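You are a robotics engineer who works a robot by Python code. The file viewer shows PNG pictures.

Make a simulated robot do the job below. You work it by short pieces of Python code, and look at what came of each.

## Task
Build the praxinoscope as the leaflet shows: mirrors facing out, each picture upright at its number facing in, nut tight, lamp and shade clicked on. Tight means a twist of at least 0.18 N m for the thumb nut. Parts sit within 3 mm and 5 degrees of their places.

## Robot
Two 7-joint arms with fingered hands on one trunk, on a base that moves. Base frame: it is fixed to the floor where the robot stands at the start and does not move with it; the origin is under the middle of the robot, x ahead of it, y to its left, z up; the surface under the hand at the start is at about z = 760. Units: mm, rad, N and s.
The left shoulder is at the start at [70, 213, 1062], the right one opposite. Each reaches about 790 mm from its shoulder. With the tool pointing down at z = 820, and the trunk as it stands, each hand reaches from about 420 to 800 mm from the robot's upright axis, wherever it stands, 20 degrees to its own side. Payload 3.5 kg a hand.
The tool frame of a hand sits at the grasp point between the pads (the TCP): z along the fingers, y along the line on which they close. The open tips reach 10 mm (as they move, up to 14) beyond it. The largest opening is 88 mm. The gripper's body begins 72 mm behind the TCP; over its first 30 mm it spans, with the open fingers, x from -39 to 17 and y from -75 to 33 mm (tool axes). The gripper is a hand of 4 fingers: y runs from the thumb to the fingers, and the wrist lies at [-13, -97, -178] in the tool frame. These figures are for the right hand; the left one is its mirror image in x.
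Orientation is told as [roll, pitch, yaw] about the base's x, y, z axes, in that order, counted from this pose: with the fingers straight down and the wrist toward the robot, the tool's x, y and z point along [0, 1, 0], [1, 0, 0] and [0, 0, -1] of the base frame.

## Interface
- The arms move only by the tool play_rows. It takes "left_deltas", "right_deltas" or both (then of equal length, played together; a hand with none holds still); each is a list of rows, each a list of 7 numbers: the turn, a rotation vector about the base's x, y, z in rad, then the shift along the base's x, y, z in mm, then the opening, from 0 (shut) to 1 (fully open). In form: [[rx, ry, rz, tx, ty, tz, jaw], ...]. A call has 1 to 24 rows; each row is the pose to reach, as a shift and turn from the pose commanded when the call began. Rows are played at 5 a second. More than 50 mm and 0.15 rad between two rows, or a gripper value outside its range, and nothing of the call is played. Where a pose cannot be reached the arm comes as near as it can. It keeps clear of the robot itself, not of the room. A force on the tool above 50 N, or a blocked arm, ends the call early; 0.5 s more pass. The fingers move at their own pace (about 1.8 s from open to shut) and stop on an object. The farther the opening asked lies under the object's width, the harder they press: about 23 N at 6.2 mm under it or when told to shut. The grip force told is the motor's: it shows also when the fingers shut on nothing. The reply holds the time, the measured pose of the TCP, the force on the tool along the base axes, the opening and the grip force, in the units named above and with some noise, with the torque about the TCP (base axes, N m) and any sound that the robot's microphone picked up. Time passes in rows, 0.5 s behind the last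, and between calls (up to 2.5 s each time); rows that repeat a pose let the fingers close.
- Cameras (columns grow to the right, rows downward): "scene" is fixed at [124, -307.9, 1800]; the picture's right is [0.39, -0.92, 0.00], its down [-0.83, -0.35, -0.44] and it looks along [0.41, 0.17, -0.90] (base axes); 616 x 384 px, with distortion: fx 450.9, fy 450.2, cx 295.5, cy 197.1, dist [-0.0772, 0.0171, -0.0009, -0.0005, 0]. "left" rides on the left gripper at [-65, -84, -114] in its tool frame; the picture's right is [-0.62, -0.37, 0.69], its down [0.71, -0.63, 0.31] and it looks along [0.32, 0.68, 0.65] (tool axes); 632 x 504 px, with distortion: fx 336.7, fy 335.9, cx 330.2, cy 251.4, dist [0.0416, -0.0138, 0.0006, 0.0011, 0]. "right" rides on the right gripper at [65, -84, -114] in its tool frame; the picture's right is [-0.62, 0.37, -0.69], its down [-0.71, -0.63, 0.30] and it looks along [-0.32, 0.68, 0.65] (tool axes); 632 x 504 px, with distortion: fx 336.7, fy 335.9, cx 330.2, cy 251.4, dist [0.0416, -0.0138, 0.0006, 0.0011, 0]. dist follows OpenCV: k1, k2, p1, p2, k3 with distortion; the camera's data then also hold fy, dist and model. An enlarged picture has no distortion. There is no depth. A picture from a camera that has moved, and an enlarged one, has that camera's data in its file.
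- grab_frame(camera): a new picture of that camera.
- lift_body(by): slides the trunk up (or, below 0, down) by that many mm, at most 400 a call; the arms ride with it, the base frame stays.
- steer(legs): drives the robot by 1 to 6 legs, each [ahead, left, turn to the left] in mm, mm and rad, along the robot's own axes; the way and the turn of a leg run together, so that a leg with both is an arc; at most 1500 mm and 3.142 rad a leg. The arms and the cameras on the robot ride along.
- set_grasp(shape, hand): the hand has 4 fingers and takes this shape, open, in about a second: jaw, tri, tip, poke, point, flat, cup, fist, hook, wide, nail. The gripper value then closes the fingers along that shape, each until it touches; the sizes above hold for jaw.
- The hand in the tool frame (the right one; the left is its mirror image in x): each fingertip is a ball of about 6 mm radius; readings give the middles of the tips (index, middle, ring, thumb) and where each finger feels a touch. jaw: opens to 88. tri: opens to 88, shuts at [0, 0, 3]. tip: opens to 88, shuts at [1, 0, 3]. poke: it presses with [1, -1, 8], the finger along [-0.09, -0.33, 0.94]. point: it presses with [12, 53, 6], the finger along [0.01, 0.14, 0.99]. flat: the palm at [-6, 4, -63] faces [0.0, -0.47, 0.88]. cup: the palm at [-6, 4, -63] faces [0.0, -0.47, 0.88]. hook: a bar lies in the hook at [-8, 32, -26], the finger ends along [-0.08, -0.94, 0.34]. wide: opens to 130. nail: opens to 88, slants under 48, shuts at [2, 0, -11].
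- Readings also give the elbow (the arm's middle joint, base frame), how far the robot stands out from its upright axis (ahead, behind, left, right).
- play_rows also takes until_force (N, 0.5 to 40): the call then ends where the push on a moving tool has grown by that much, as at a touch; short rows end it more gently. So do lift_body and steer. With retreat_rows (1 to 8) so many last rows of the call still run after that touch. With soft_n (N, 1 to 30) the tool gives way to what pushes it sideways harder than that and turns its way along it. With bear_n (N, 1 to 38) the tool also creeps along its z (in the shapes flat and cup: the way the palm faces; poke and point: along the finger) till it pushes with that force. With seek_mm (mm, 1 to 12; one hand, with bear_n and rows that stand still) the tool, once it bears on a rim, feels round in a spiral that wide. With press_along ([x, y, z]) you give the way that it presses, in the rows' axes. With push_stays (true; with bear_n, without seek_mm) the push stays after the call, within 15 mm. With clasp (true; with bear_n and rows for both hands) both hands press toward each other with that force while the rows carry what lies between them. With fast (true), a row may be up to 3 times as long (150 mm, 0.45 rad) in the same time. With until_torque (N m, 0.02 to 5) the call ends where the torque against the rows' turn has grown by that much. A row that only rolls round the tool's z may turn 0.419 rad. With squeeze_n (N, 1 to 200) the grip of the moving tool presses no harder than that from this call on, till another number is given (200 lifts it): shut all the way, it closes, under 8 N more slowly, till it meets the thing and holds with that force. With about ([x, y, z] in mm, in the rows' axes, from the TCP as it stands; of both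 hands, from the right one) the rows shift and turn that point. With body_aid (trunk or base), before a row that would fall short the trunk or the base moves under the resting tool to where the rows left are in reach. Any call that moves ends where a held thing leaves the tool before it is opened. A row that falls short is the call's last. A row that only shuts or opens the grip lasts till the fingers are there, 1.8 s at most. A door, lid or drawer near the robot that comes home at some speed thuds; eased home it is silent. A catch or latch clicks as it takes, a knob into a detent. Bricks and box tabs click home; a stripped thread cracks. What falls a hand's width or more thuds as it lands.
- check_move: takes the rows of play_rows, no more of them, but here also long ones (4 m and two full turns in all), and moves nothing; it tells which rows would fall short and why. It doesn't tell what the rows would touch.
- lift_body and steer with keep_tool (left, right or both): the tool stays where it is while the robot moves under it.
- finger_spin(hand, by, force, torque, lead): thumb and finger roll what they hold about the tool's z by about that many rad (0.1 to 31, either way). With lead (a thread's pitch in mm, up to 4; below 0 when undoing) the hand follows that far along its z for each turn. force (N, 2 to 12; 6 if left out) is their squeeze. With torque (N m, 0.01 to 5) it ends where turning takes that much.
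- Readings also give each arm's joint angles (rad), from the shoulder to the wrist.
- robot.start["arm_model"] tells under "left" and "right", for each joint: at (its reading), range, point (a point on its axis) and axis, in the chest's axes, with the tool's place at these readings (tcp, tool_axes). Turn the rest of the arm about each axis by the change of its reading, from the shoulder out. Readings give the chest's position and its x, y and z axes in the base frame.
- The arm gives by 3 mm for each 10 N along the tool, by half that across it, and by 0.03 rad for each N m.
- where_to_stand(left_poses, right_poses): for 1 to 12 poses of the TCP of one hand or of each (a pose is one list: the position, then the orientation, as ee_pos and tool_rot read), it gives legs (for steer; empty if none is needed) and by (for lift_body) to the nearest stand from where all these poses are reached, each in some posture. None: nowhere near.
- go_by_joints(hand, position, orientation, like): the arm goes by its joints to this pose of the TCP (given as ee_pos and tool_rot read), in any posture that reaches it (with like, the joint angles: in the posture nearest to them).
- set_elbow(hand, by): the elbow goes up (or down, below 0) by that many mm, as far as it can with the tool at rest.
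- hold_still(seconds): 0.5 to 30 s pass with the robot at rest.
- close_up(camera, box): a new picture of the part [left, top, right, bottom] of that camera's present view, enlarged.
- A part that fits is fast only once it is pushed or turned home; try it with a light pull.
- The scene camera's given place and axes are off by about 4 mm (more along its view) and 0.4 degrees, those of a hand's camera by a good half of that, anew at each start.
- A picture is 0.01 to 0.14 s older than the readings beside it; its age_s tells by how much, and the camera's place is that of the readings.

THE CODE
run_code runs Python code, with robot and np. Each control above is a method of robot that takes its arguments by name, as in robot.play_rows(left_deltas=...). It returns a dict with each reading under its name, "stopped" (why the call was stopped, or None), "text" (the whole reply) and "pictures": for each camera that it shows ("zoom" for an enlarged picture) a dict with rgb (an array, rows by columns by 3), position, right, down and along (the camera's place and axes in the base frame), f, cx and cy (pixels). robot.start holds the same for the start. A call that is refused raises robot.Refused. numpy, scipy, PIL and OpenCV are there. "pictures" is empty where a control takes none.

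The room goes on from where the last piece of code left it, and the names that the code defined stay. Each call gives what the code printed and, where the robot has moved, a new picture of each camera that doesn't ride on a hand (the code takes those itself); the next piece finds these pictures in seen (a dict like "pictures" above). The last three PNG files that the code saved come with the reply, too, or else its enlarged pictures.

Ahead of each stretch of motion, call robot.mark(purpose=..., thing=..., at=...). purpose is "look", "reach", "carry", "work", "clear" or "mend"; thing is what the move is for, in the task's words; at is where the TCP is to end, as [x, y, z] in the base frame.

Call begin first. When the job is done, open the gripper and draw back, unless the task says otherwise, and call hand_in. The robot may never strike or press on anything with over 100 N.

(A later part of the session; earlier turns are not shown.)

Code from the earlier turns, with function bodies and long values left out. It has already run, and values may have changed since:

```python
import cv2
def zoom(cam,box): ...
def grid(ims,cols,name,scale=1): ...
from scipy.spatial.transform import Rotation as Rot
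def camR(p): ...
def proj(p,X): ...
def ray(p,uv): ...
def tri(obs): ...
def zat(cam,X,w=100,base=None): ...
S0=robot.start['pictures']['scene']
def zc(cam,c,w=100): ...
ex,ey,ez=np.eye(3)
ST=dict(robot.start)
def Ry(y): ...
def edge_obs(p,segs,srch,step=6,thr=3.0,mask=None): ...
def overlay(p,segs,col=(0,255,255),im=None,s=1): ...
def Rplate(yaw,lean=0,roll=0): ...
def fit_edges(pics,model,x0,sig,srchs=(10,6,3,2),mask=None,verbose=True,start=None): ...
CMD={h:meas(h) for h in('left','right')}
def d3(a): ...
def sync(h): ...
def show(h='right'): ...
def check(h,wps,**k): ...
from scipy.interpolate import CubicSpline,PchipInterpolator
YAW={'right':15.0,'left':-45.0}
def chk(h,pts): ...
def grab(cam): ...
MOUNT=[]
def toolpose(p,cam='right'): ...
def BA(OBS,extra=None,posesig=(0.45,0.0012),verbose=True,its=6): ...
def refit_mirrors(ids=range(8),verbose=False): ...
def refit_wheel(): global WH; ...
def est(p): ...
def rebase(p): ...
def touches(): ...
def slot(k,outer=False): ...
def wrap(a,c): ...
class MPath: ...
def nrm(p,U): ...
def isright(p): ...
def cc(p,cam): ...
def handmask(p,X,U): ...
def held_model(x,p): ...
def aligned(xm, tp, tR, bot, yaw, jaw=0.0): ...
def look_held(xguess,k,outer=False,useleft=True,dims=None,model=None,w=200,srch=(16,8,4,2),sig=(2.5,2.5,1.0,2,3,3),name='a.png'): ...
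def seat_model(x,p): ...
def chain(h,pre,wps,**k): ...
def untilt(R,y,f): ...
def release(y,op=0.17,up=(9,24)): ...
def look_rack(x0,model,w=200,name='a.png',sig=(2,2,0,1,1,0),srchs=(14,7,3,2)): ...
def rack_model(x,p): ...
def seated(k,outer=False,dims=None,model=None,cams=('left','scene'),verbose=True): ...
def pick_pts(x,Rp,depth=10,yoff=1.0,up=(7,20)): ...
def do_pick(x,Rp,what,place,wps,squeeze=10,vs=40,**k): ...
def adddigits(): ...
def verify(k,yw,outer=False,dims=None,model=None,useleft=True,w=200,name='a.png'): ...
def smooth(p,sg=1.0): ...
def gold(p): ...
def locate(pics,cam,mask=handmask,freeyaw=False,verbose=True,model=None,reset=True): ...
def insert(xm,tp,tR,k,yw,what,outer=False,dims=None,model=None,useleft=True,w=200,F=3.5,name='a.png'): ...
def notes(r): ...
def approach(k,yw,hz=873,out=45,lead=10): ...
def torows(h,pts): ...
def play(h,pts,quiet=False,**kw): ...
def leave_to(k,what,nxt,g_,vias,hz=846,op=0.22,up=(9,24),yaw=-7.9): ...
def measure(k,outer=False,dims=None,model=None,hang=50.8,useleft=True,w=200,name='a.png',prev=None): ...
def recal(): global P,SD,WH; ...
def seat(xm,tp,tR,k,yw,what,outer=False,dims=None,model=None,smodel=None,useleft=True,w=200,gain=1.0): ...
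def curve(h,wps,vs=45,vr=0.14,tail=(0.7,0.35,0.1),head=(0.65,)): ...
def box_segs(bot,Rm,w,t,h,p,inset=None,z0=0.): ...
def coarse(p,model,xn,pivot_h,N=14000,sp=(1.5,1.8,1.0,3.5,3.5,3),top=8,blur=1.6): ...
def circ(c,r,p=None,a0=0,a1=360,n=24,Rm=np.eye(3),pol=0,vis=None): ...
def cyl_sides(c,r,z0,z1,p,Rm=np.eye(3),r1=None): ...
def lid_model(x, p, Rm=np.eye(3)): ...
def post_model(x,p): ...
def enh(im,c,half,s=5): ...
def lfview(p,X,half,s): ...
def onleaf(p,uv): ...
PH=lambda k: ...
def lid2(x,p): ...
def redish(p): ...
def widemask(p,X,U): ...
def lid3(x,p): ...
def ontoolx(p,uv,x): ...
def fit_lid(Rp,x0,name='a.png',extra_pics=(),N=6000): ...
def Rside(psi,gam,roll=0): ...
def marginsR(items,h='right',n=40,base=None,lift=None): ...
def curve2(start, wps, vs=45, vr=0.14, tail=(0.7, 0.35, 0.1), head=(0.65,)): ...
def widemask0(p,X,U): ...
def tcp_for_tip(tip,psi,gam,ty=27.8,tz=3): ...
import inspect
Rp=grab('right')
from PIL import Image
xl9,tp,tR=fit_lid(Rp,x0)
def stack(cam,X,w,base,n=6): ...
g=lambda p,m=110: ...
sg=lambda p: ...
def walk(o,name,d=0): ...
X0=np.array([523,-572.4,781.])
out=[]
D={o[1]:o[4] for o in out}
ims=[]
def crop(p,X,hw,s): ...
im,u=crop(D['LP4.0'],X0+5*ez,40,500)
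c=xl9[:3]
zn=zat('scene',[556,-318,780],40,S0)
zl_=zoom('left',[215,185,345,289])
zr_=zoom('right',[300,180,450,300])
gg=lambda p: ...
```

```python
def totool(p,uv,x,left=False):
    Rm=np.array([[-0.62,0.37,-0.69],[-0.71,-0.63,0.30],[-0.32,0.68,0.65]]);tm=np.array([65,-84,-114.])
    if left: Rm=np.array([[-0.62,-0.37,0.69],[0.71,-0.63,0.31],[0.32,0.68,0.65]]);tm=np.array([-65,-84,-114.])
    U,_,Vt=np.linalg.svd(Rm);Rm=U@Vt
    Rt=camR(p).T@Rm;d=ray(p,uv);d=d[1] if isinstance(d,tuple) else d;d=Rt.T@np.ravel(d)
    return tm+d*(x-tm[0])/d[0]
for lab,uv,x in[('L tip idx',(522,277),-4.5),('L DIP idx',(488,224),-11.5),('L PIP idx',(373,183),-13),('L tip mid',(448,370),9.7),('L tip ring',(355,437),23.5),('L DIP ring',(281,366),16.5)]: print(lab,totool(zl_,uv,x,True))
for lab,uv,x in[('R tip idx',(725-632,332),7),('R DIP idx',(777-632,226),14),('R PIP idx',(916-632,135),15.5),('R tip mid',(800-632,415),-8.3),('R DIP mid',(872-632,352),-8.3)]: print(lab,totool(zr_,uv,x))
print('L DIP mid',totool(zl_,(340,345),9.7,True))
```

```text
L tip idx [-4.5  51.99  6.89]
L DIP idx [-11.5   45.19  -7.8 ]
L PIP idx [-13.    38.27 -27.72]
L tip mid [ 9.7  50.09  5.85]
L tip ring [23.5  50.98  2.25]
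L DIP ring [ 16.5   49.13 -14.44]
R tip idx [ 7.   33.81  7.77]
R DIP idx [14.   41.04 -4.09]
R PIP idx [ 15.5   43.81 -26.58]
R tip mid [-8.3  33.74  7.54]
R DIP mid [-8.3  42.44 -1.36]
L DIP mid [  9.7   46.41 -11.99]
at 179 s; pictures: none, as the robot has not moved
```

```python
rebase(Rp);p0,Rs=CMD['right'];c=xl9[:3]
ty=lambda op:6.3+44*op
def wp(beta,rad,z,psi,gam,op,c=None):
    c=xl9[:3] if c is None else c
    return (tcp_for_tip(np.r_[(c+d3(beta)*rad)[:2],z],psi,gam,ty(op),2.8),psi,gam,op)
print('tips now',p0+Rs@[0,28.5,2.9], np.degrees(Rot.from_matrix(Rs@Rside(-28,21).T).as_rotvec()))
W=[wp(154,72,786,-26,21,.55),wp(172,74,785,-13,21,.7),wp(187,70,779,-1,21,.78)]
pts=curve2((p0,-28,21,.5),W,vs=14,vr=0.1)
print(len(pts),chk('right',pts))
robot.mark(purpose='reach',thing='lid',at=[float(v) for v in W[-1][0]])
r=play('right',pts)
p0,Rs=CMD['right']
r=play('right',[(p0-ez*d,Rs,.78,-181) for d in(1.5,3,4,5,6)],until_force=1.5)
print(ST['right_fingertips'],ST['right_touch'])
Rp=grab('right');tp,tR=est(Rp);print(tp,[tp+tR@np.array(f) for f in ST['right_fingertips']])
z1=zat('right',tp+tR@[0,41,3],130,Rp);grid([Rp['rgb'],z1['rgb']],2,'b.png')
```

```text
tips now [ 487.42 -551.89  782.85] [ 0.13  0.04 -0.09]
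8 every row is in reach
right t 180.9 pos [482.4, -593.8, 819.1] rot [ -0.29  68.58 178.76] F [-0.7, 0.3, 0.7] T [-0.01, -0.02, 0.0] w 68.5 gf 0.1 q [2.382, 1.962, 0.288, 0.613, 0.585, -0.602, 0.941]
  >> stopped in row 3 (right hand): the force on the tool changed by as much as was asked; ['right_touch: [-, [-7.1, 53.8, -5.8], -, -]']
right t 182.0 pos [483.3, -593.5, 815.8] rot [ -0.17  68.58 178.76] F [0.0, 0.2, 1.4] T [0.0, 0.06, 0.0] w 68.6 gf 0.1 q [2.417, 1.958, 0.239, 0.59, 0.571, -0.614, 0.949]
[[6.6, 40.0, 4.2], [-6.4, 39.2, 4.1], [-21.4, -6.3, -47.7], [0.0, -42.0, 2.6]] [None, [-7.1, 53.8, -5.8], None, None]
[ 482.89 -595.8   815.76] [array([ 472.1 , -602.18,  776.97]), array([ 472.58, -589.18,  777.75]), array([ 441.21, -573.52,  838.99]), array([ 500.59, -596.18,  853.93])]
at 182 s; pictures: scene, b.png
```

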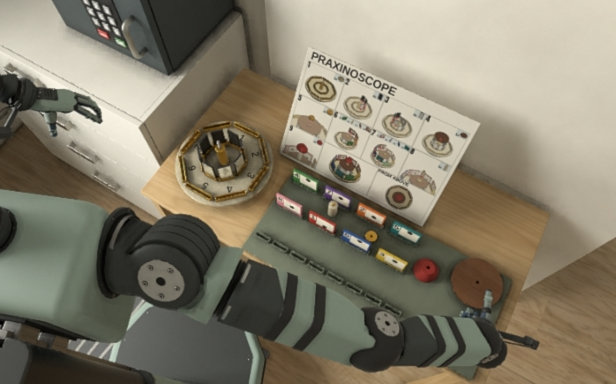

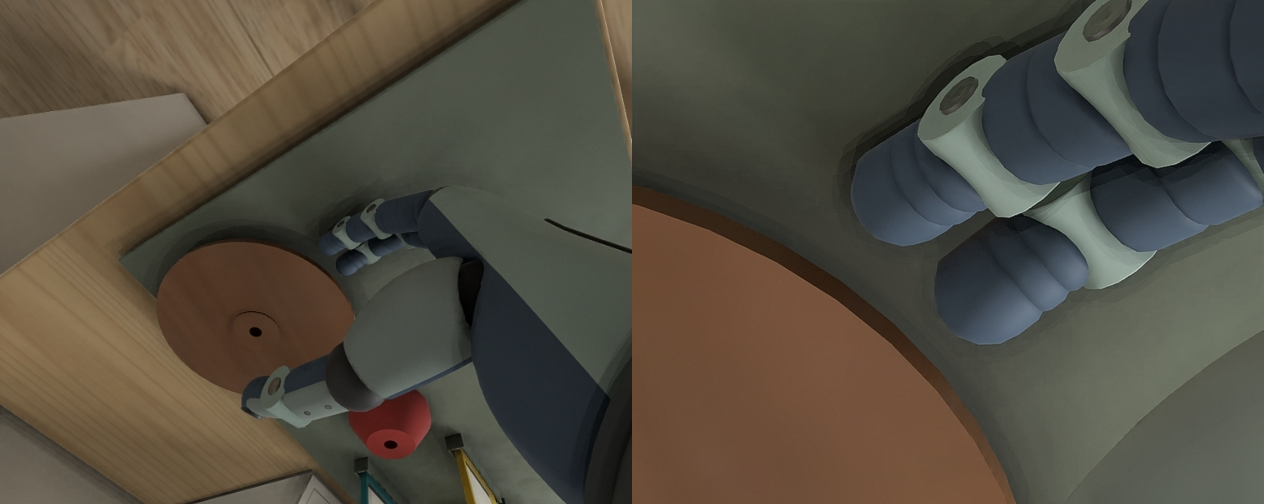

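```python
rebase(Rp);p0,Rs=CMD['right'];R2_=Rside(-1,22)
pts=[(p0+[1.5,0,3.2],Rs,.87,-181),(p0+[4,0,5.6],R2_,.98,-181),(p0+[4.5,0,5.6],R2_,.98,-181)]
robot.mark(purpose='reach',thing='lid',at=[float(v) for v in p0+[23,0,5]])
r=play('right',pts);print(ST['right_fingertips'],ST['right_touch'])
p0,Rs=CMD['right']
r=play('right',[(p0+d3(2)*d,Rs,.98,-181) for d in(0,0.5,2,4,7,10,13,16,18,19)],bear_n=1.2,press_along=[0,0,-1]);print(r['text'][:400])
print(ST['right_fingertips'],ST['right_touch'])
Rp=grab('right');tp,tR=est(Rp);print(tp,[tp+tR@np.array(f) for f in ST['right_fingertips']])
xl10,_,_=fit_lid(Rp,xl9)
z1=zat('right',tp+tR@[0,49,3],130,Rp);grid([Rp['rgb'],z1['rgb']],2,'b.png')
```

```text
>>  ['right_touch: [-, [-7.7, 60.7, -7.7], -, -]']
right t 183.1 pos [486.8, -593.5, 822.2] rot [  0.    68.01 179.56] F [-1.0, -0.5, 1.4] T [-0.01, 0.05, -0.01] w 81.8 gf 0.1 q [2.396, 1.943, 0.262, 0.606, 0.59, -0.606, 0.949]
[[7.3, 49.0, 2.4], [-6.2, 49.0, 3.0], [-21.4, -6.3, -47.7], [0.4, -49.0, 2.0]] [None, [-7.7, 60.7, -7.7], None, None]
  >>  ['right_touch: [-, [-7.0, 59.9, -7.2], -, -]']
right t 185.6 pos [505.7, -593.6, 821.2] rot [  0.    68.01 179.56] F [-0.8, -0.4, 0.9] T [0.01, 0.03, 0.0] w 82.7 gf 0.1 q [2.538, 1.906, 0.08, 0.557, 0.552, -0.632, 1.011]
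time_s: 185.6
left_ee_pos: [453.5, 350.4, 1011.7]
left_tool_rot: [0.001, -0.001, -0.786]
left_contact_force: [-0.2, -0.4, 0.3]
left_torque: [0.01, 0.0, 0.0]
left_grip_width: 87.5
left_grasp_force: 0.0
left_shape: jaw
left_fingertips: [[-4.5, 48.6, 2.0], [9.7, 49.1, 3.3], [23.5, 50.4, -0.4], [-0.2, -50.7, 1.3]]
left_joint angles: [2.508, 0.696, 0.246, 2.292, 0.072, -0.044, -1.349]
left_elbow: [227.
[[7.3, 49.0, 2.4], [-6.8, 49.3, 3.9], [-21.4, -6.3, -47.7], [0.4, -49.0, 2.0]] [None, [-7.0, 59.9, -7.2], None, None]
[ 506.31 -594.97  820.67] [array([ 490.14, -602.08,  774.32]), array([ 491.6 , -588.  ,  773.47]), array([ 464.68, -573.04,  844.32]), array([ 526.45, -595.61,  865.37])]
fit [ 542.54 -586.56  781.59    6.15    2.45   60.      4.      3.85] sd [0.24 0.14 0.33 0.21 0.27] n 126 med 0.11
score 80 in hand [-8.88 22.76 48.1 ] tilt [6.15 2.45]
at 186 s; pictures: scene, a.png, b.png
```

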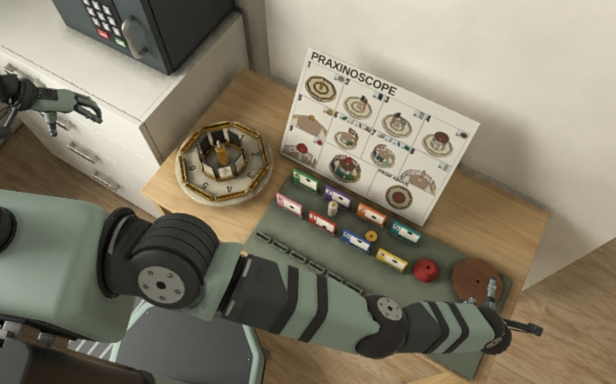

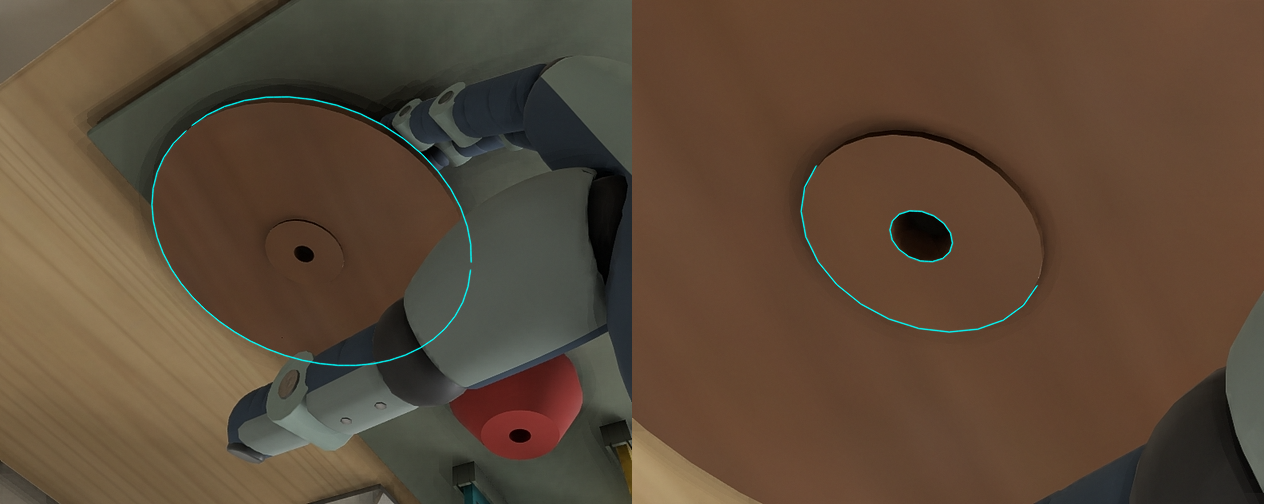

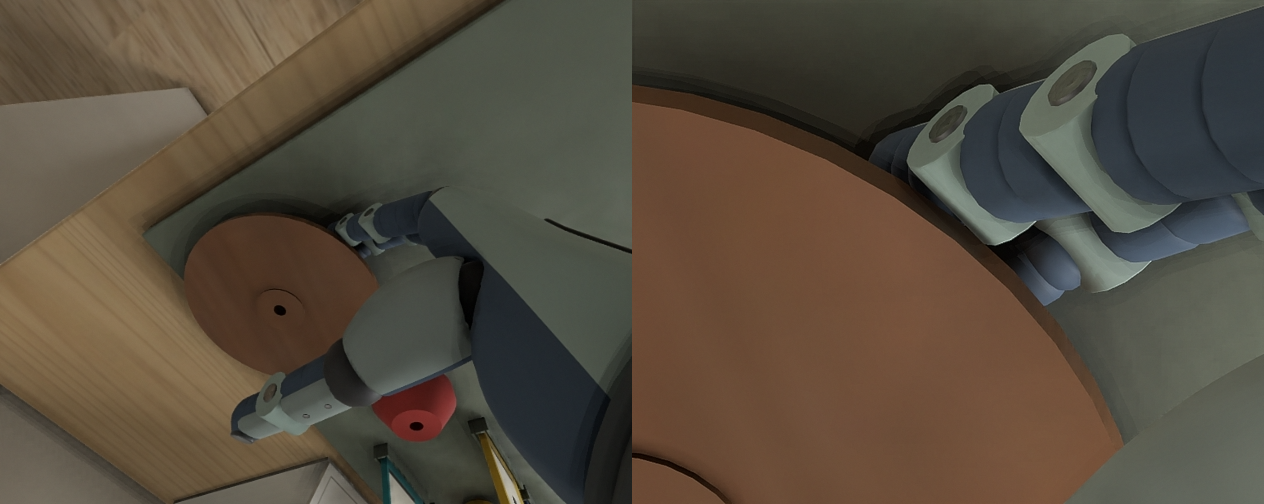

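```python
rebase(Rp);p0,Rs=CMD['right'];t0_=p0+Rs@[0,49.1,3.1];print(t0_)
ops=[.93,.86,.79,.72,.65,.58,.51,.44,.37,.30,.23,.17,.11,.06,0.0,0.0]
pts=[]
for op in ops:
    o=max(op,.045);z=np.interp(o,[.045,.25,.5,.78,.93],[790,787,784,780.5,776.5]);adv=np.interp(o,[.045,.4,.78,.93],[5.5,5,2.5,0.5]);gam=np.interp(o,[.045,.4,1],[18,22,22])
    tip=np.r_[(t0_+d3(6)*adv)[:2],z];R_=Rside(-1,gam)
    pts.append((tip-R_@[0,ty(o)-(0 if o>.9 else 0),3.2],R_,op,-181))
print(np.round([p[0] for p in pts],1)[[0,5,10,-1]],chk('right',pts))
robot.mark(purpose='reach',thing='lid',at=[float(v) for v in pts[-1][0]])
r=play('right',pts,squeeze_n=20)
print(ST['right_fingertips'],ST['right_touch'])
Rp=grab('right');tp,tR=est(Rp);print(tp,[tp+tR@np.array(f) for f in ST['right_fingertips']])
Image.fromarray(Rp['rgb']).save('r.png')
x0=xl10.copy();x0[3]=15;x0[2]=783
xl11,_,_=fit_lid(Rp,x0)
```

```text
[ 490.84 -594.79  773.96]
[[ 506.1 -595.   821.5]
 [ 503.6 -594.5  813.7]
 [ 498.7 -594.3  803.8]
 [ 495.8 -594.2  798.9]] every row is in reach
  >>  ['right_touch: [[6.7, 1.4, 3.0], [-7.0, 2.1, 2.6], -, [0.5, -3.2, 2.4]]']
right t 189.3 pos [495.7, -593.1, 798.5] rot [ -1.09  71.91 178.08] F [0.2, -1.9, -0.5] T [0.0, 0.02, -0.03] w 0.0 gf 20.2 q [2.697, 1.976, -0.129, 0.431, 0.4, -0.738, 1.051]
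[[8.0, 4.4, 2.5], [-6.3, 5.8, 3.1], [-20.7, -6.1, -48.1], [-0.7, -5.2, 2.5]] [[6.7, 1.4, 3.0], [-7.0, 2.1, 2.6], None, [0.5, -3.2, 2.4]]
[ 496.43 -594.69  797.18] [array([ 497.3 , -602.68,  792.19]), array([ 497.68, -588.38,  790.73]), array([ 452.97, -573.31,  818.02]), array([ 500.43, -594.08,  801.35])]
fit [ 548.98 -587.71  782.6    14.84   -2.62   60.      4.      3.85] sd [0.37 0.16 0.34 0.15 0.17] n 91 med 0.06
score 74 in hand [-7.84 -2.4  54.37] tilt [14.84 -2.62]
at 189 s; pictures: scene, r.png, a.png
```

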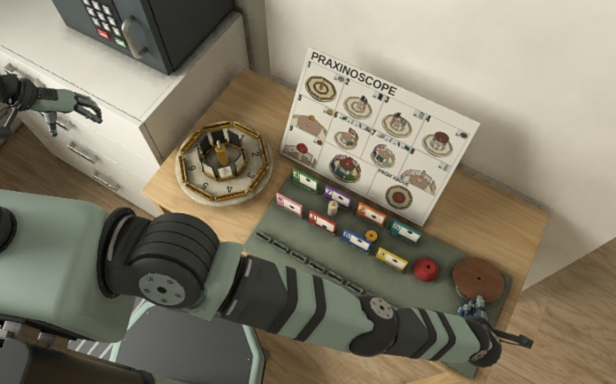

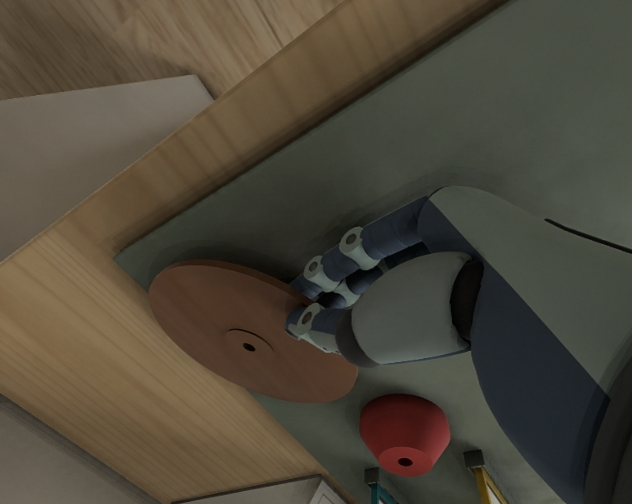

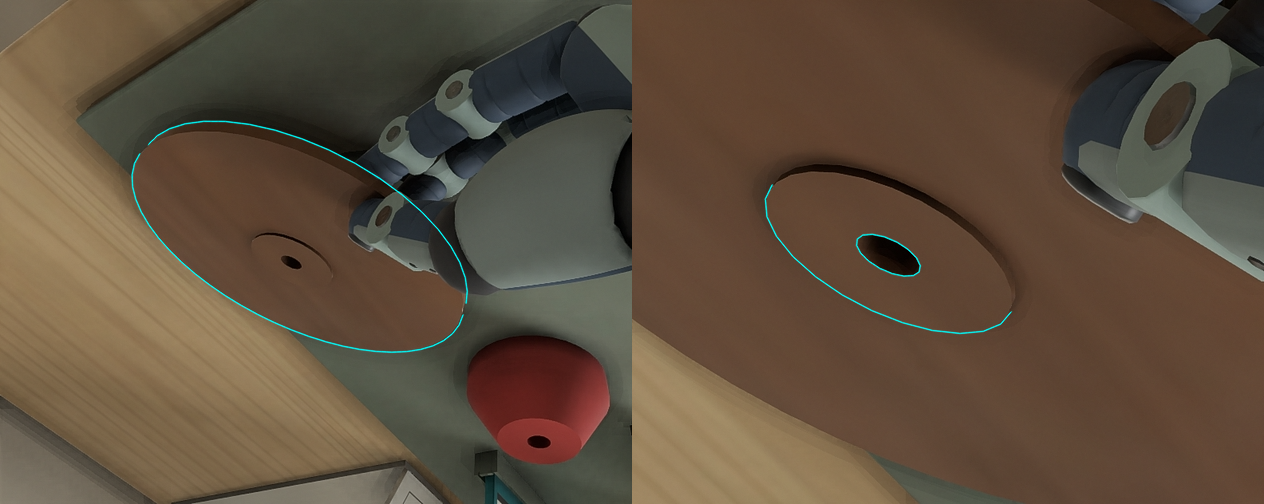

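```python
rebase(Rp);p0,Rs=CMD['right']
W=[(p0+[-2,1,16],-1,10,0),(p0+[-12,8,48],-2,-1,0)]
pts=curve2((p0,-1,18,0),W,vs=13,vr=0.08,head=(.4,.7))
print(len(pts),chk('right',pts))
robot.mark(purpose='carry',thing='lid',at=[float(v) for v in W[-1][0]])
r=play('right',pts)
print(ST['right_fingertips'],ST['right_touch'])
Rp=grab('right');tp,tR=est(Rp)
Image.fromarray(Rp['rgb']).save('r.png')
x0=xl11.copy();x0[3:5]=[0,-2.6];x0[:3]=tp+tR@[-7.8,1.5,54.4]
xl12,_,_=fit_lid(Rp,x0)
```

```text
8 every row is in reach
  >>  ['right_touch: [[7.9, -0.4, 3.8], [-7.7, 3.8, 3.0], -, [-0.6, -3.2, 2.2]]']
right t 191.2 pos [483.7, -584.8, 848.4] rot [164.61  89.04 -17.13] F [0.1, -0.2, -0.4] T [0.01, 0.03, 0.01] w 0.0 gf 20.1 q [2.288, 2.194, 0.571, 0.752, 0.353, -0.709, 0.874]
[[8.1, 3.1, 4.6], [-6.3, 5.8, 3.1], [-22.0, -2.6, -55.4], [-1.4, -5.7, 2.3]] [[7.9, -0.4, 3.8], [-7.7, 3.8, 3.0], None, [-0.6, -3.2, 2.2]]
fit [ 539.07 -577.79  846.62   -1.19  -11.01   60.      4.      3.85] sd [0.47 0.16 0.21 0.13 0.12] n 110 med 0.04
score 94 in hand [-8.92  1.77 54.46] tilt [ -1.19 -11.01]
at 191 s; pictures: scene, r.png, a.png
```

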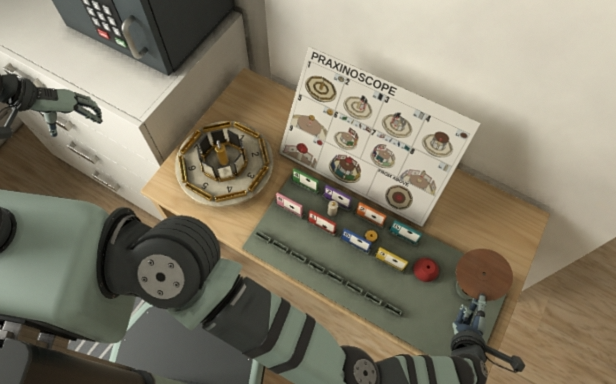

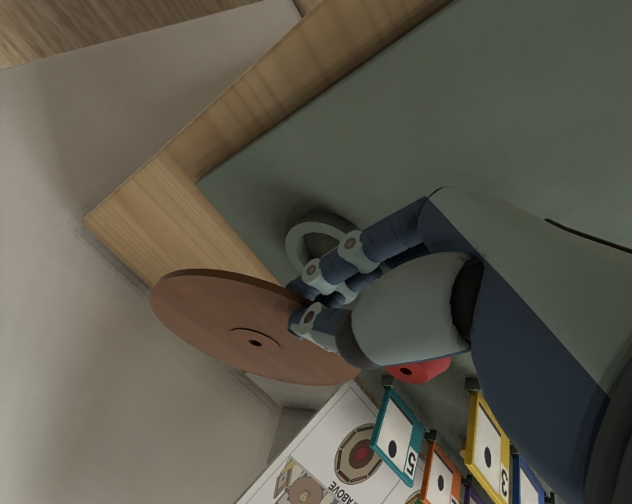

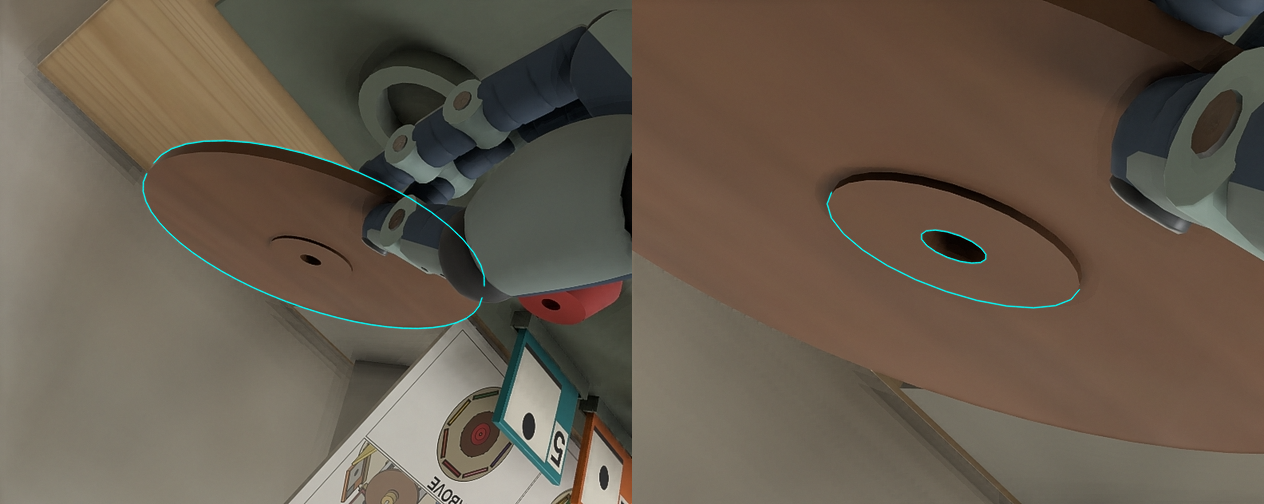

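```python
rebase(Rp);tp,tR=CMD['right']
def alignrot(n,m=ez):
    ax=np.cross(n,m);s=np.linalg.norm(ax);return ax/max(s,1e-9)*np.arctan2(s,n@m)
vL=tR.T@(xl12[:3]-tp);nL=Rplate(0,*xl12[3:5])[:,2];rc=alignrot(nL);print(vL,np.degrees(rc))
STUD=np.array([594.6,96.8,897.5])
def Rl(dpsi,f): return Rot.from_euler('z',dpsi,degrees=True).as_matrix()@Rot.from_rotvec(rc*f).as_matrix()@tR
def lidpath(W,vs=42,vr=0.12,head=(.35,.7),tail=(.8,.55,.3,.1)):
    A=np.array([[*w[0],w[1],w[2]] for w in W],float)
    def ln(B): return np.maximum(np.linalg.norm(np.diff(B[:,:3],axis=0),axis=1)/vs,np.radians(np.abs(np.diff(B[:,3])))/vr)
    t=np.r_[0,np.cumsum(np.maximum(ln(A),1e-3))];B=PchipInterpolator(t,A)(np.linspace(0,t[-1],400));s=np.r_[0,np.cumsum(ln(B)+1e-9)]
    v=np.r_[head,np.ones(max(0,int(np.ceil(s[-1]-sum(tail)-sum(head))))),tail];ss=np.cumsum(v)/v.sum()*s[-1]
    Q=np.array([np.interp(ss,s,B[:,i]) for i in range(5)]).T
    return [(q[:3]-Rl(q[3],q[4])@vL,Rl(q[3],q[4]),0.,q[3]-182) for q in Q]
W=[(xl12[:3],0,0),((520,-490,888),10,.7),((520,-280,905),32,1),((565,-40,912),62,1),((*STUD[:2],910),75,1)]
pts=lidpath(W);print(len(pts),chk('right',pts));print(np.round([p[0] for p in pts]))
mg,q=marginsR([(p[0],p[1]) for p in pts[::3]]);print(np.round(mg,2));print(np.round(q,2))
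```

```text
[-8.92  1.77 54.46] [11.01  1.19 -0.  ]
20 every row is in reach
[[ 481. -574.  855.]
 [ 474. -553.  869.]
 [ 468. -520.  885.]
 [ 468. -483.  892.]
 [ 470. -446.  897.]
 [ 472. -408.  900.]
 [ 474. -370.  903.]
 [ 476. -332.  905.]
 [ 480. -295.  907.]
 [ 488. -257.  908.]
 [ 500. -220.  910.]
 [ 513. -182.  911.]
 [ 527. -145.  912.]
 [ 541. -106.  913.]
 [ 554.  -67.  913.]
 [ 566.  -28.  912.]
 [ 576.    4.  912.]
 [ 583.   26.  911.]
 [ 586.   38.  911.]
 [ 588.   42.  911.]]
[0.53 0.58 0.66 0.6  0.54 0.56 0.64]
[[ 2.2   2.03 -0.1   0.74 -0.58 -0.68  1.73]
 [ 1.51  1.9   0.2   1.2  -0.88 -0.56  1.84]
 [ 1.01  1.9   0.67  1.62 -0.76 -0.52  1.54]
 [ 0.84  1.9   0.98  1.91 -0.47 -0.46  1.25]
 [ 2.18  1.13 -0.62  1.98 -0.89 -0.27  1.38]
 [ 1.93  0.82 -0.23  1.95 -0.84 -0.16  1.5 ]
 [ 1.85  0.64 -0.09  1.87 -0.83 -0.13  1.62]]
at 191 s; pictures: scene
```

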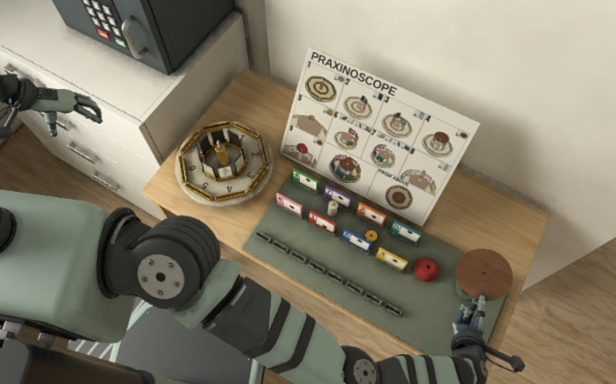

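```python
robot.mark(purpose='carry',thing='lid',at=[float(v) for v in pts[-1][0]])
r=play('right',pts)
print(ST['right_fingertips'],ST['right_touch'])
Rp=grab('right');L=grab('left');tp,tR2=est(Rp);print(tp,tp+tR2@vL)
zl_=zat('left',[594,97,880],150,L);zs=zat('scene',[594,97,890],110,S0)
grid([Rp['rgb'],zl_['rgb'],zs['rgb']],3,'b.png')
```

```text
>>  ['right_touch: [-, [-10.7, 8.3, -0.4], -, [-15.3, 9.1, -1.6]]']
right t 196.7 pos [587.3, 41.7, 910.1] rot [-88.75  79.18 164.21] F [-0.2, -0.7, -0.1] T [-0.04, 0.02, -0.03] w 0.0 gf 19.7 q [1.597, 1.164, 0.717, 1.923, -0.042, -0.229, 1.295]
[[4.3, -10.7, -3.8], [-8.5, 3.5, 3.8], [-22.0, -2.6, -55.4], [-15.9, 9.1, -6.4]] [None, [-10.7, 8.3, -0.4], None, [-15.3, 9.1, -1.6]]
[586.62  42.31 910.08] [594.09  97.02 909.83]
at 197 s; pictures: scene, b.png
```

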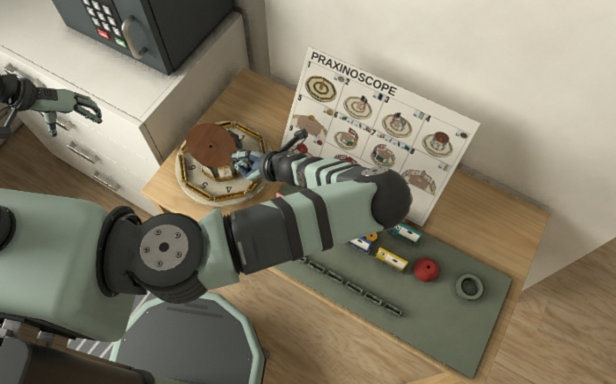

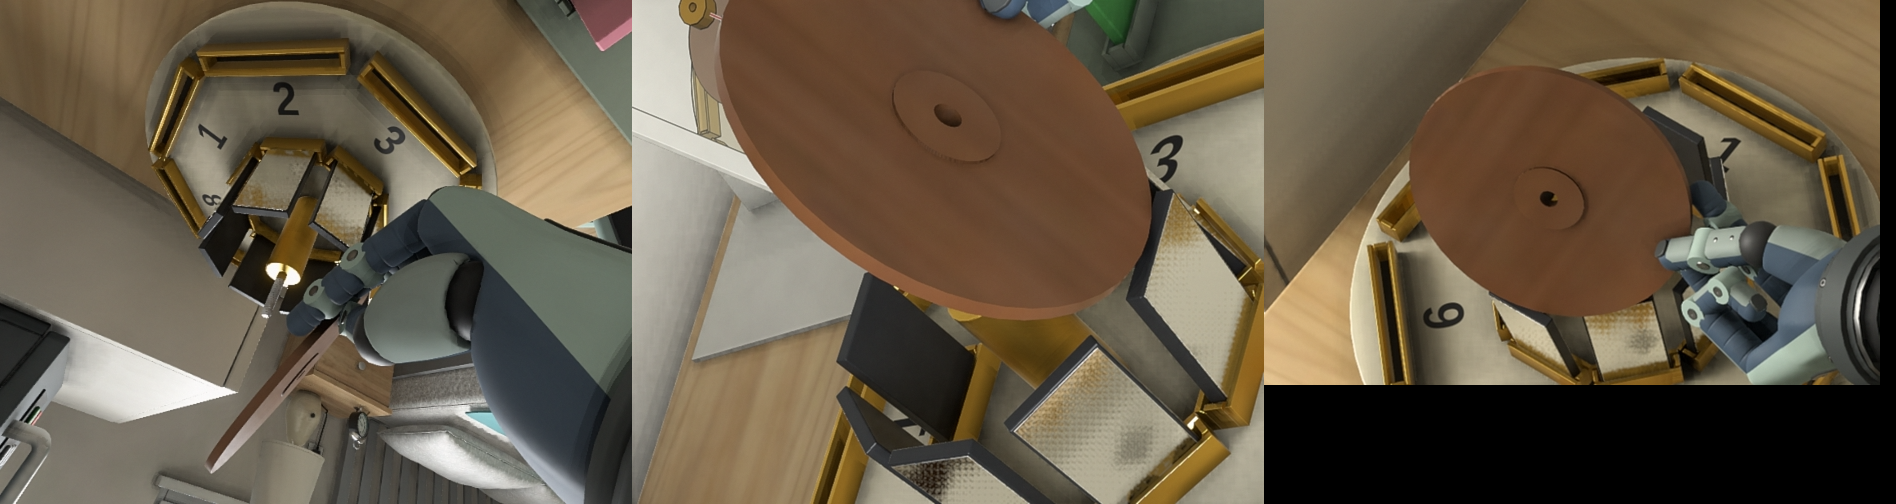

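```python
L=grab('left');Rp=grab('right')
zl_=zat('left',[590,95,915],170,L);zs=zat('scene',[590,90,915],90,S0);zr_=zc('right',(315,320),130);zr2=zc('right',(285,370),260)
a=cc(zl_,'left');b=cc(zs,'scene');c_=cc(zr2,'right')
grid([zl_['rgb'],zs['rgb'],zr_['rgb'],zr2['rgb']],2,'b.png')
print(robot.hold_still.__doc__)
tp,tR2=est(Rp);print([np.round(tp+tR2@np.array(f),1) for f in ST['right_fingertips']]);print([None if f is None else np.round(tp+tR2@np.array(f),1) for f in ST['right_touch']])
```

```text
None
[array([591.4,  36.9, 919.8]), array([579.1,  48.6, 908.2]), array([550. ,  -4.3, 916.9]), array([568.2,  41.3, 904.1])]
[None, array([575. ,  45.5, 903.9]), None, array([570.2,  45.7, 904. ])]
at 197 s; pictures: b.png
```

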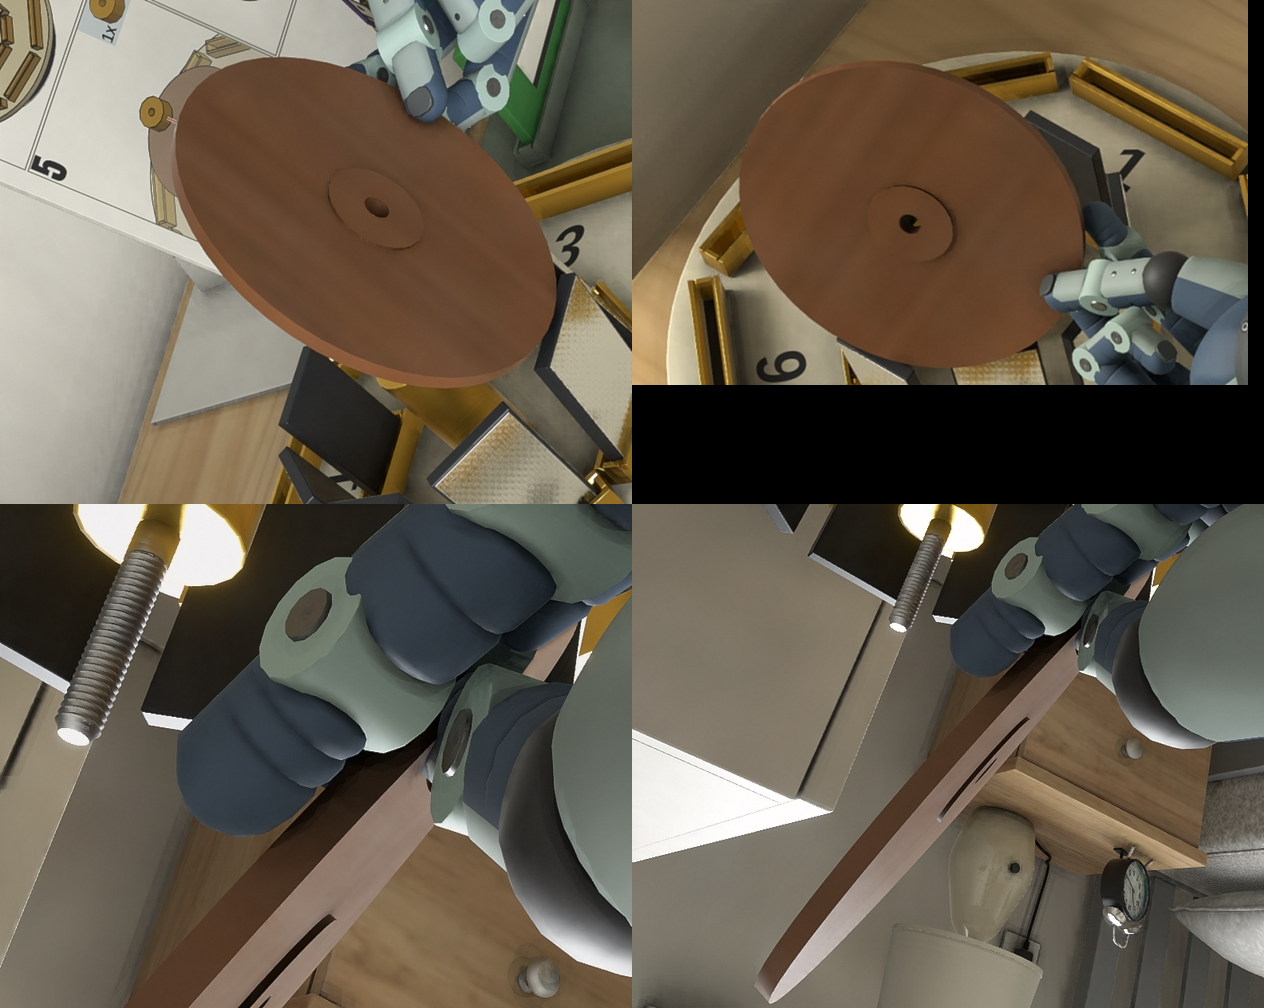

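```python
hc_=tri([(a,np.array([377,207.])),(b,np.array([909-632,223.]))]) if False else None
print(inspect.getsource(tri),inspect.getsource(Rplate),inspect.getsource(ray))
def closest(obs):
    A=np.zeros((3,3));B=np.zeros(3)
    for p,u in obs:
        d=np.ravel(ray(p,u));d=d/np.linalg.norm(d);M=np.eye(3)-np.outer(d,d);A+=M;B+=M@p['position']
    return np.linalg.solve(A,B)
hc_=closest([(a,(377,207)),(b,(909-632,223)),(c_,(986-632,769-504))]);print(hc_)
def lidall(x,p):
    Rm=Rplate(0,x[3],x[4]);z=Rm[:,2];c=x[:3];up=(p['position']-c)@z>0
    sg=circ(c+z*4,60,p,n=48,Rm=Rm,vis='far' if up else 'near')+circ(c,60,p,n=48,Rm=Rm,vis='near' if up else 'far')
    if abs((p['position']-c)@z)/np.linalg.norm(p['position']-c)>.3 and up: sg+=circ(c+z*5,3.85,p,n=12,Rm=Rm,pol=1)
    return sg
nomask=lambda p,X,U:np.zeros(len(X),bool)
ar_,br_,cr_=redish(a),redish(b),redish(c_);best=[]
for t1 in range(-50,11,6):
    for t2 in range(-30,31,6):
        x=np.r_[hc_-Rplate(0,t1,t2)[:,2]*5,t1,t2];best.append((sum(q[4] for p in(ar_,br_) for q in edge_obs(p,lidall(x,p),8)),x))
best.sort(key=lambda t:-t[0]);print([(round(s_),x[3:]) for s_,x in best[:4]])
xl13,_=fit_edges([ar_,br_,cr_],lidall,best[0][1],[3,3,3,5,5],srchs=(14,8,4,2))
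grid([overlay(p,lidall(xl13,p)) for p in(a,b,c_)],3,'a.png');print(Rplate(0,*xl13[3:])[:,2])
```

```text
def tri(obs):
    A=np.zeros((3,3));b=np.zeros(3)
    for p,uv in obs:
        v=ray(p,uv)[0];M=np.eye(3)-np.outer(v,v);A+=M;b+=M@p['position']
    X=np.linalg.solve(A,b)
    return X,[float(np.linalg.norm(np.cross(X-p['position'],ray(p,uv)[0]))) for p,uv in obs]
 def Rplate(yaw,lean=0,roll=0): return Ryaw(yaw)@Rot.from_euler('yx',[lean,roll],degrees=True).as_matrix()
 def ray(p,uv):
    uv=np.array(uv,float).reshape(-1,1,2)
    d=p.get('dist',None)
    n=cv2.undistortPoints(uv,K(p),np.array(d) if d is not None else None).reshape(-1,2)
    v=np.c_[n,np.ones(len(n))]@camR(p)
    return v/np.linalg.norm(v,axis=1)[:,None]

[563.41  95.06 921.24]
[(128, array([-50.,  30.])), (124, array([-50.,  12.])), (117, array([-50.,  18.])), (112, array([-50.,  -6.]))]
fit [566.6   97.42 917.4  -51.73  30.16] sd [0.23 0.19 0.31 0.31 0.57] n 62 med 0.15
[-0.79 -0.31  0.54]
at 197 s; pictures: a.png
```

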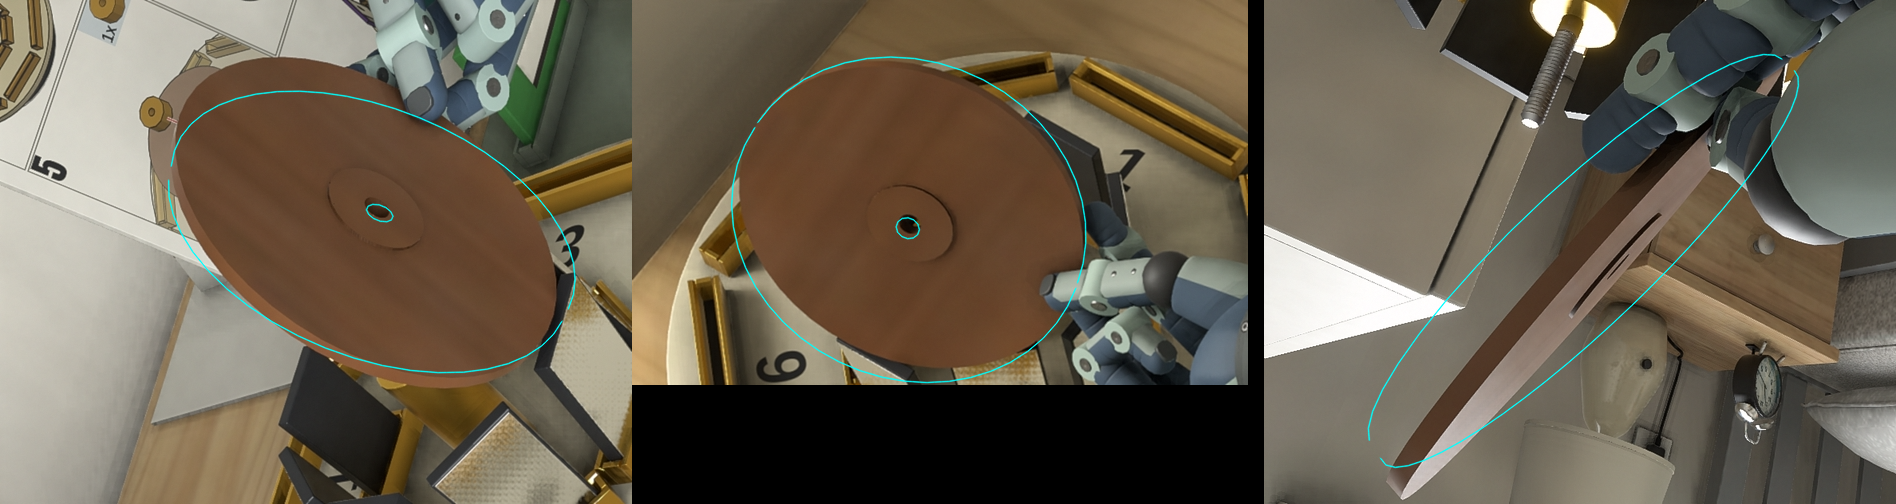

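```python
best=[]
for t1 in range(-75,-39,4):
    for t2 in range(-10,41,4):
        x=np.r_[hc_-Rplate(0,t1,t2)[:,2]*5,t1,t2];best.append((sum(q[4] for p in(ar_,br_,cr_) for q in edge_obs(p,lidall(x,p),7)),x))
best.sort(key=lambda t:-t[0]);print([(round(s_),x[3:]) for s_,x in best[:4]])
xl13,_=fit_edges([ar_,br_,cr_],lidall,best[0][1],[3,3,3,5,5],srchs=(14,8,4,2))
grid([overlay(p,lidall(xl13,p)) for p in(a,b,c_)],3,'a.png');n_=Rplate(0,*xl13[3:])[:,2];print(n_,np.degrees(np.arccos(n_[2])))
print('in hand',tR2.T@(xl13[:3]-tp),tR2.T@n_)
for f in ST['right_fingertips']+[t for t in ST['right_touch'] if t]:
    d=tp+tR2@np.array(f)-xl13[:3];print(f,'h',round(d@n_,1),'r',round(np.linalg.norm(d-n_*(d@n_)),1))
rim=np.array([s[0] for s in circ(xl13[:3],60,n=72,Rm=Rplate(0,*xl13[3:]))]);print('lowest',rim[rim[:,2].argmin()],np.linalg.norm(rim[rim[:,2].argmin()][:2]-STUD[:2]))
print('stud top from lid plane',(STUD-xl13[:3])@n_)
```

```text
[(279, array([-59.,  26.])), (268, array([-63.,  30.])), (254, array([-63.,  26.])), (248, array([-63.,  34.]))]
fit [567.74  95.57 918.87 -61.08  27.83] sd [0.06 0.11 0.11 0.06 0.14] n 204 med 0.14
[-0.88 -0.23  0.43] 64.68257429992366
in hand [-34.9   -2.51  45.22] [-0.83 -0.28 -0.48]
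[4.3, -10.7, -3.8] h -7.1 r 62.9
[-8.5, 3.5, 3.8] h -3.9 r 49.3
[-22.0, -2.6, -55.4] h 37.2 r 94.4
[-15.9, 9.1, -6.4] h 5.5 r 55.9
[-10.7, 8.3, -0.4] h -1.4 r 52.7
[-15.3, 9.1, -1.6] h 2.8 r 52.0
lowest [542.6   90.26 864.61] 52.40826025411374
stud top from lid plane -32.92694673853863
at 197 s; pictures: a.png
```

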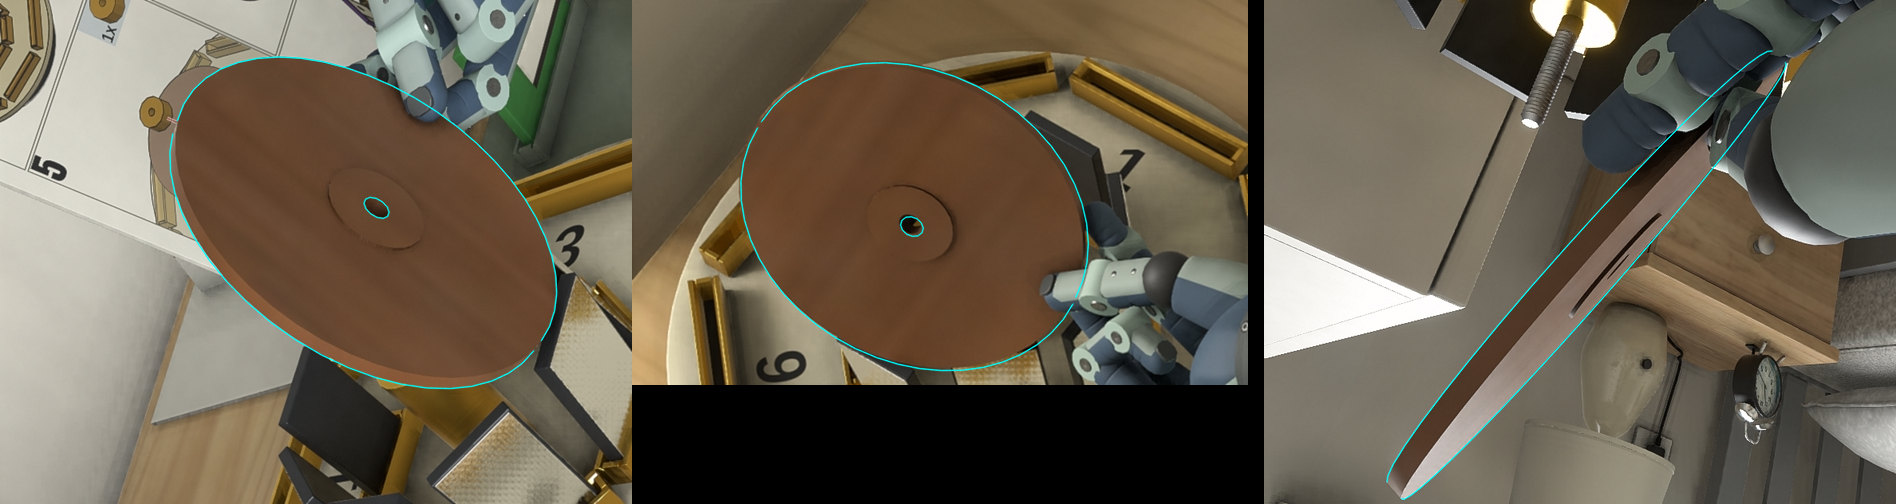

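```python
rebase(Rp);p0,Rs=CMD['right'];yw=YAW['right']
robot.mark(purpose='mend',thing='lid',at=[float(v) for v in p0+8*ez])
r=play('right',[(p0+ez*d,Rs,0,yw) for d in(2,5.5,8)]);print(ST['right_fingertips'],ST['right_touch'])
p0,Rs=CMD['right']
r=play('right',[(p0,Rs,0,yw)]*2,squeeze_n=13);print(ST['right_fingertips'],ST['right_touch'])
def lidlook(name='b.png'):
    global L,Rp,zl_,zs
    L=grab('left');Rp=grab('right');zl_=zat('left',[590,95,905],190,L);zs=zat('scene',[590,90,905],100,S0)
    grid([Rp['rgb'],zl_['rgb'],zs['rgb']],3,name)
lidlook()
```

```text
>>  ['right_touch: [-, [-11.3, 7.1, 1.0], -, [-15.0, 8.9, -2.0]]']
right t 197.6 pos [587.0, 41.2, 918.9] rot [-88.64  79.35 164.32] F [0.3, 0.3, -0.5] T [-0.02, 0.0, 0.01] w 0.0 gf 20.1 q [1.625, 1.18, 0.716, 1.946, -0.017, -0.225, 1.299]
[[4.3, -10.7, -3.8], [-8.5, 3.5, 3.8], [-22.0, -2.6, -55.4], [-15.9, 9.1, -6.4]] [None, [-11.3, 7.1, 1.0], None, [-15.0, 8.9, -2.0]]
  >>  ['right_touch: [-, [-9.1, 7.7, -0.1], -, [-12.4, 8.8, -1.7]]']
right t 198.5 pos [587.2, 41.3, 918.9] rot [-88.75  79.3  164.04] F [-1.3, -0.2, -0.5] T [-0.01, 0.04, -0.03] w 0.0 gf 13.4 q [1.625, 1.18, 0.717, 1.946, -0.017, -0.225, 1.299]
[[4.8, -4.0, 1.1], [-6.0, 3.7, 4.3], [-22.0, -2.6, -55.4], [-14.4, 8.0, -4.1]] [None, [-9.1, 7.7, -0.1], None, [-12.4, 8.8, -1.7]]
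at 198 s; pictures: scene, b.png
```

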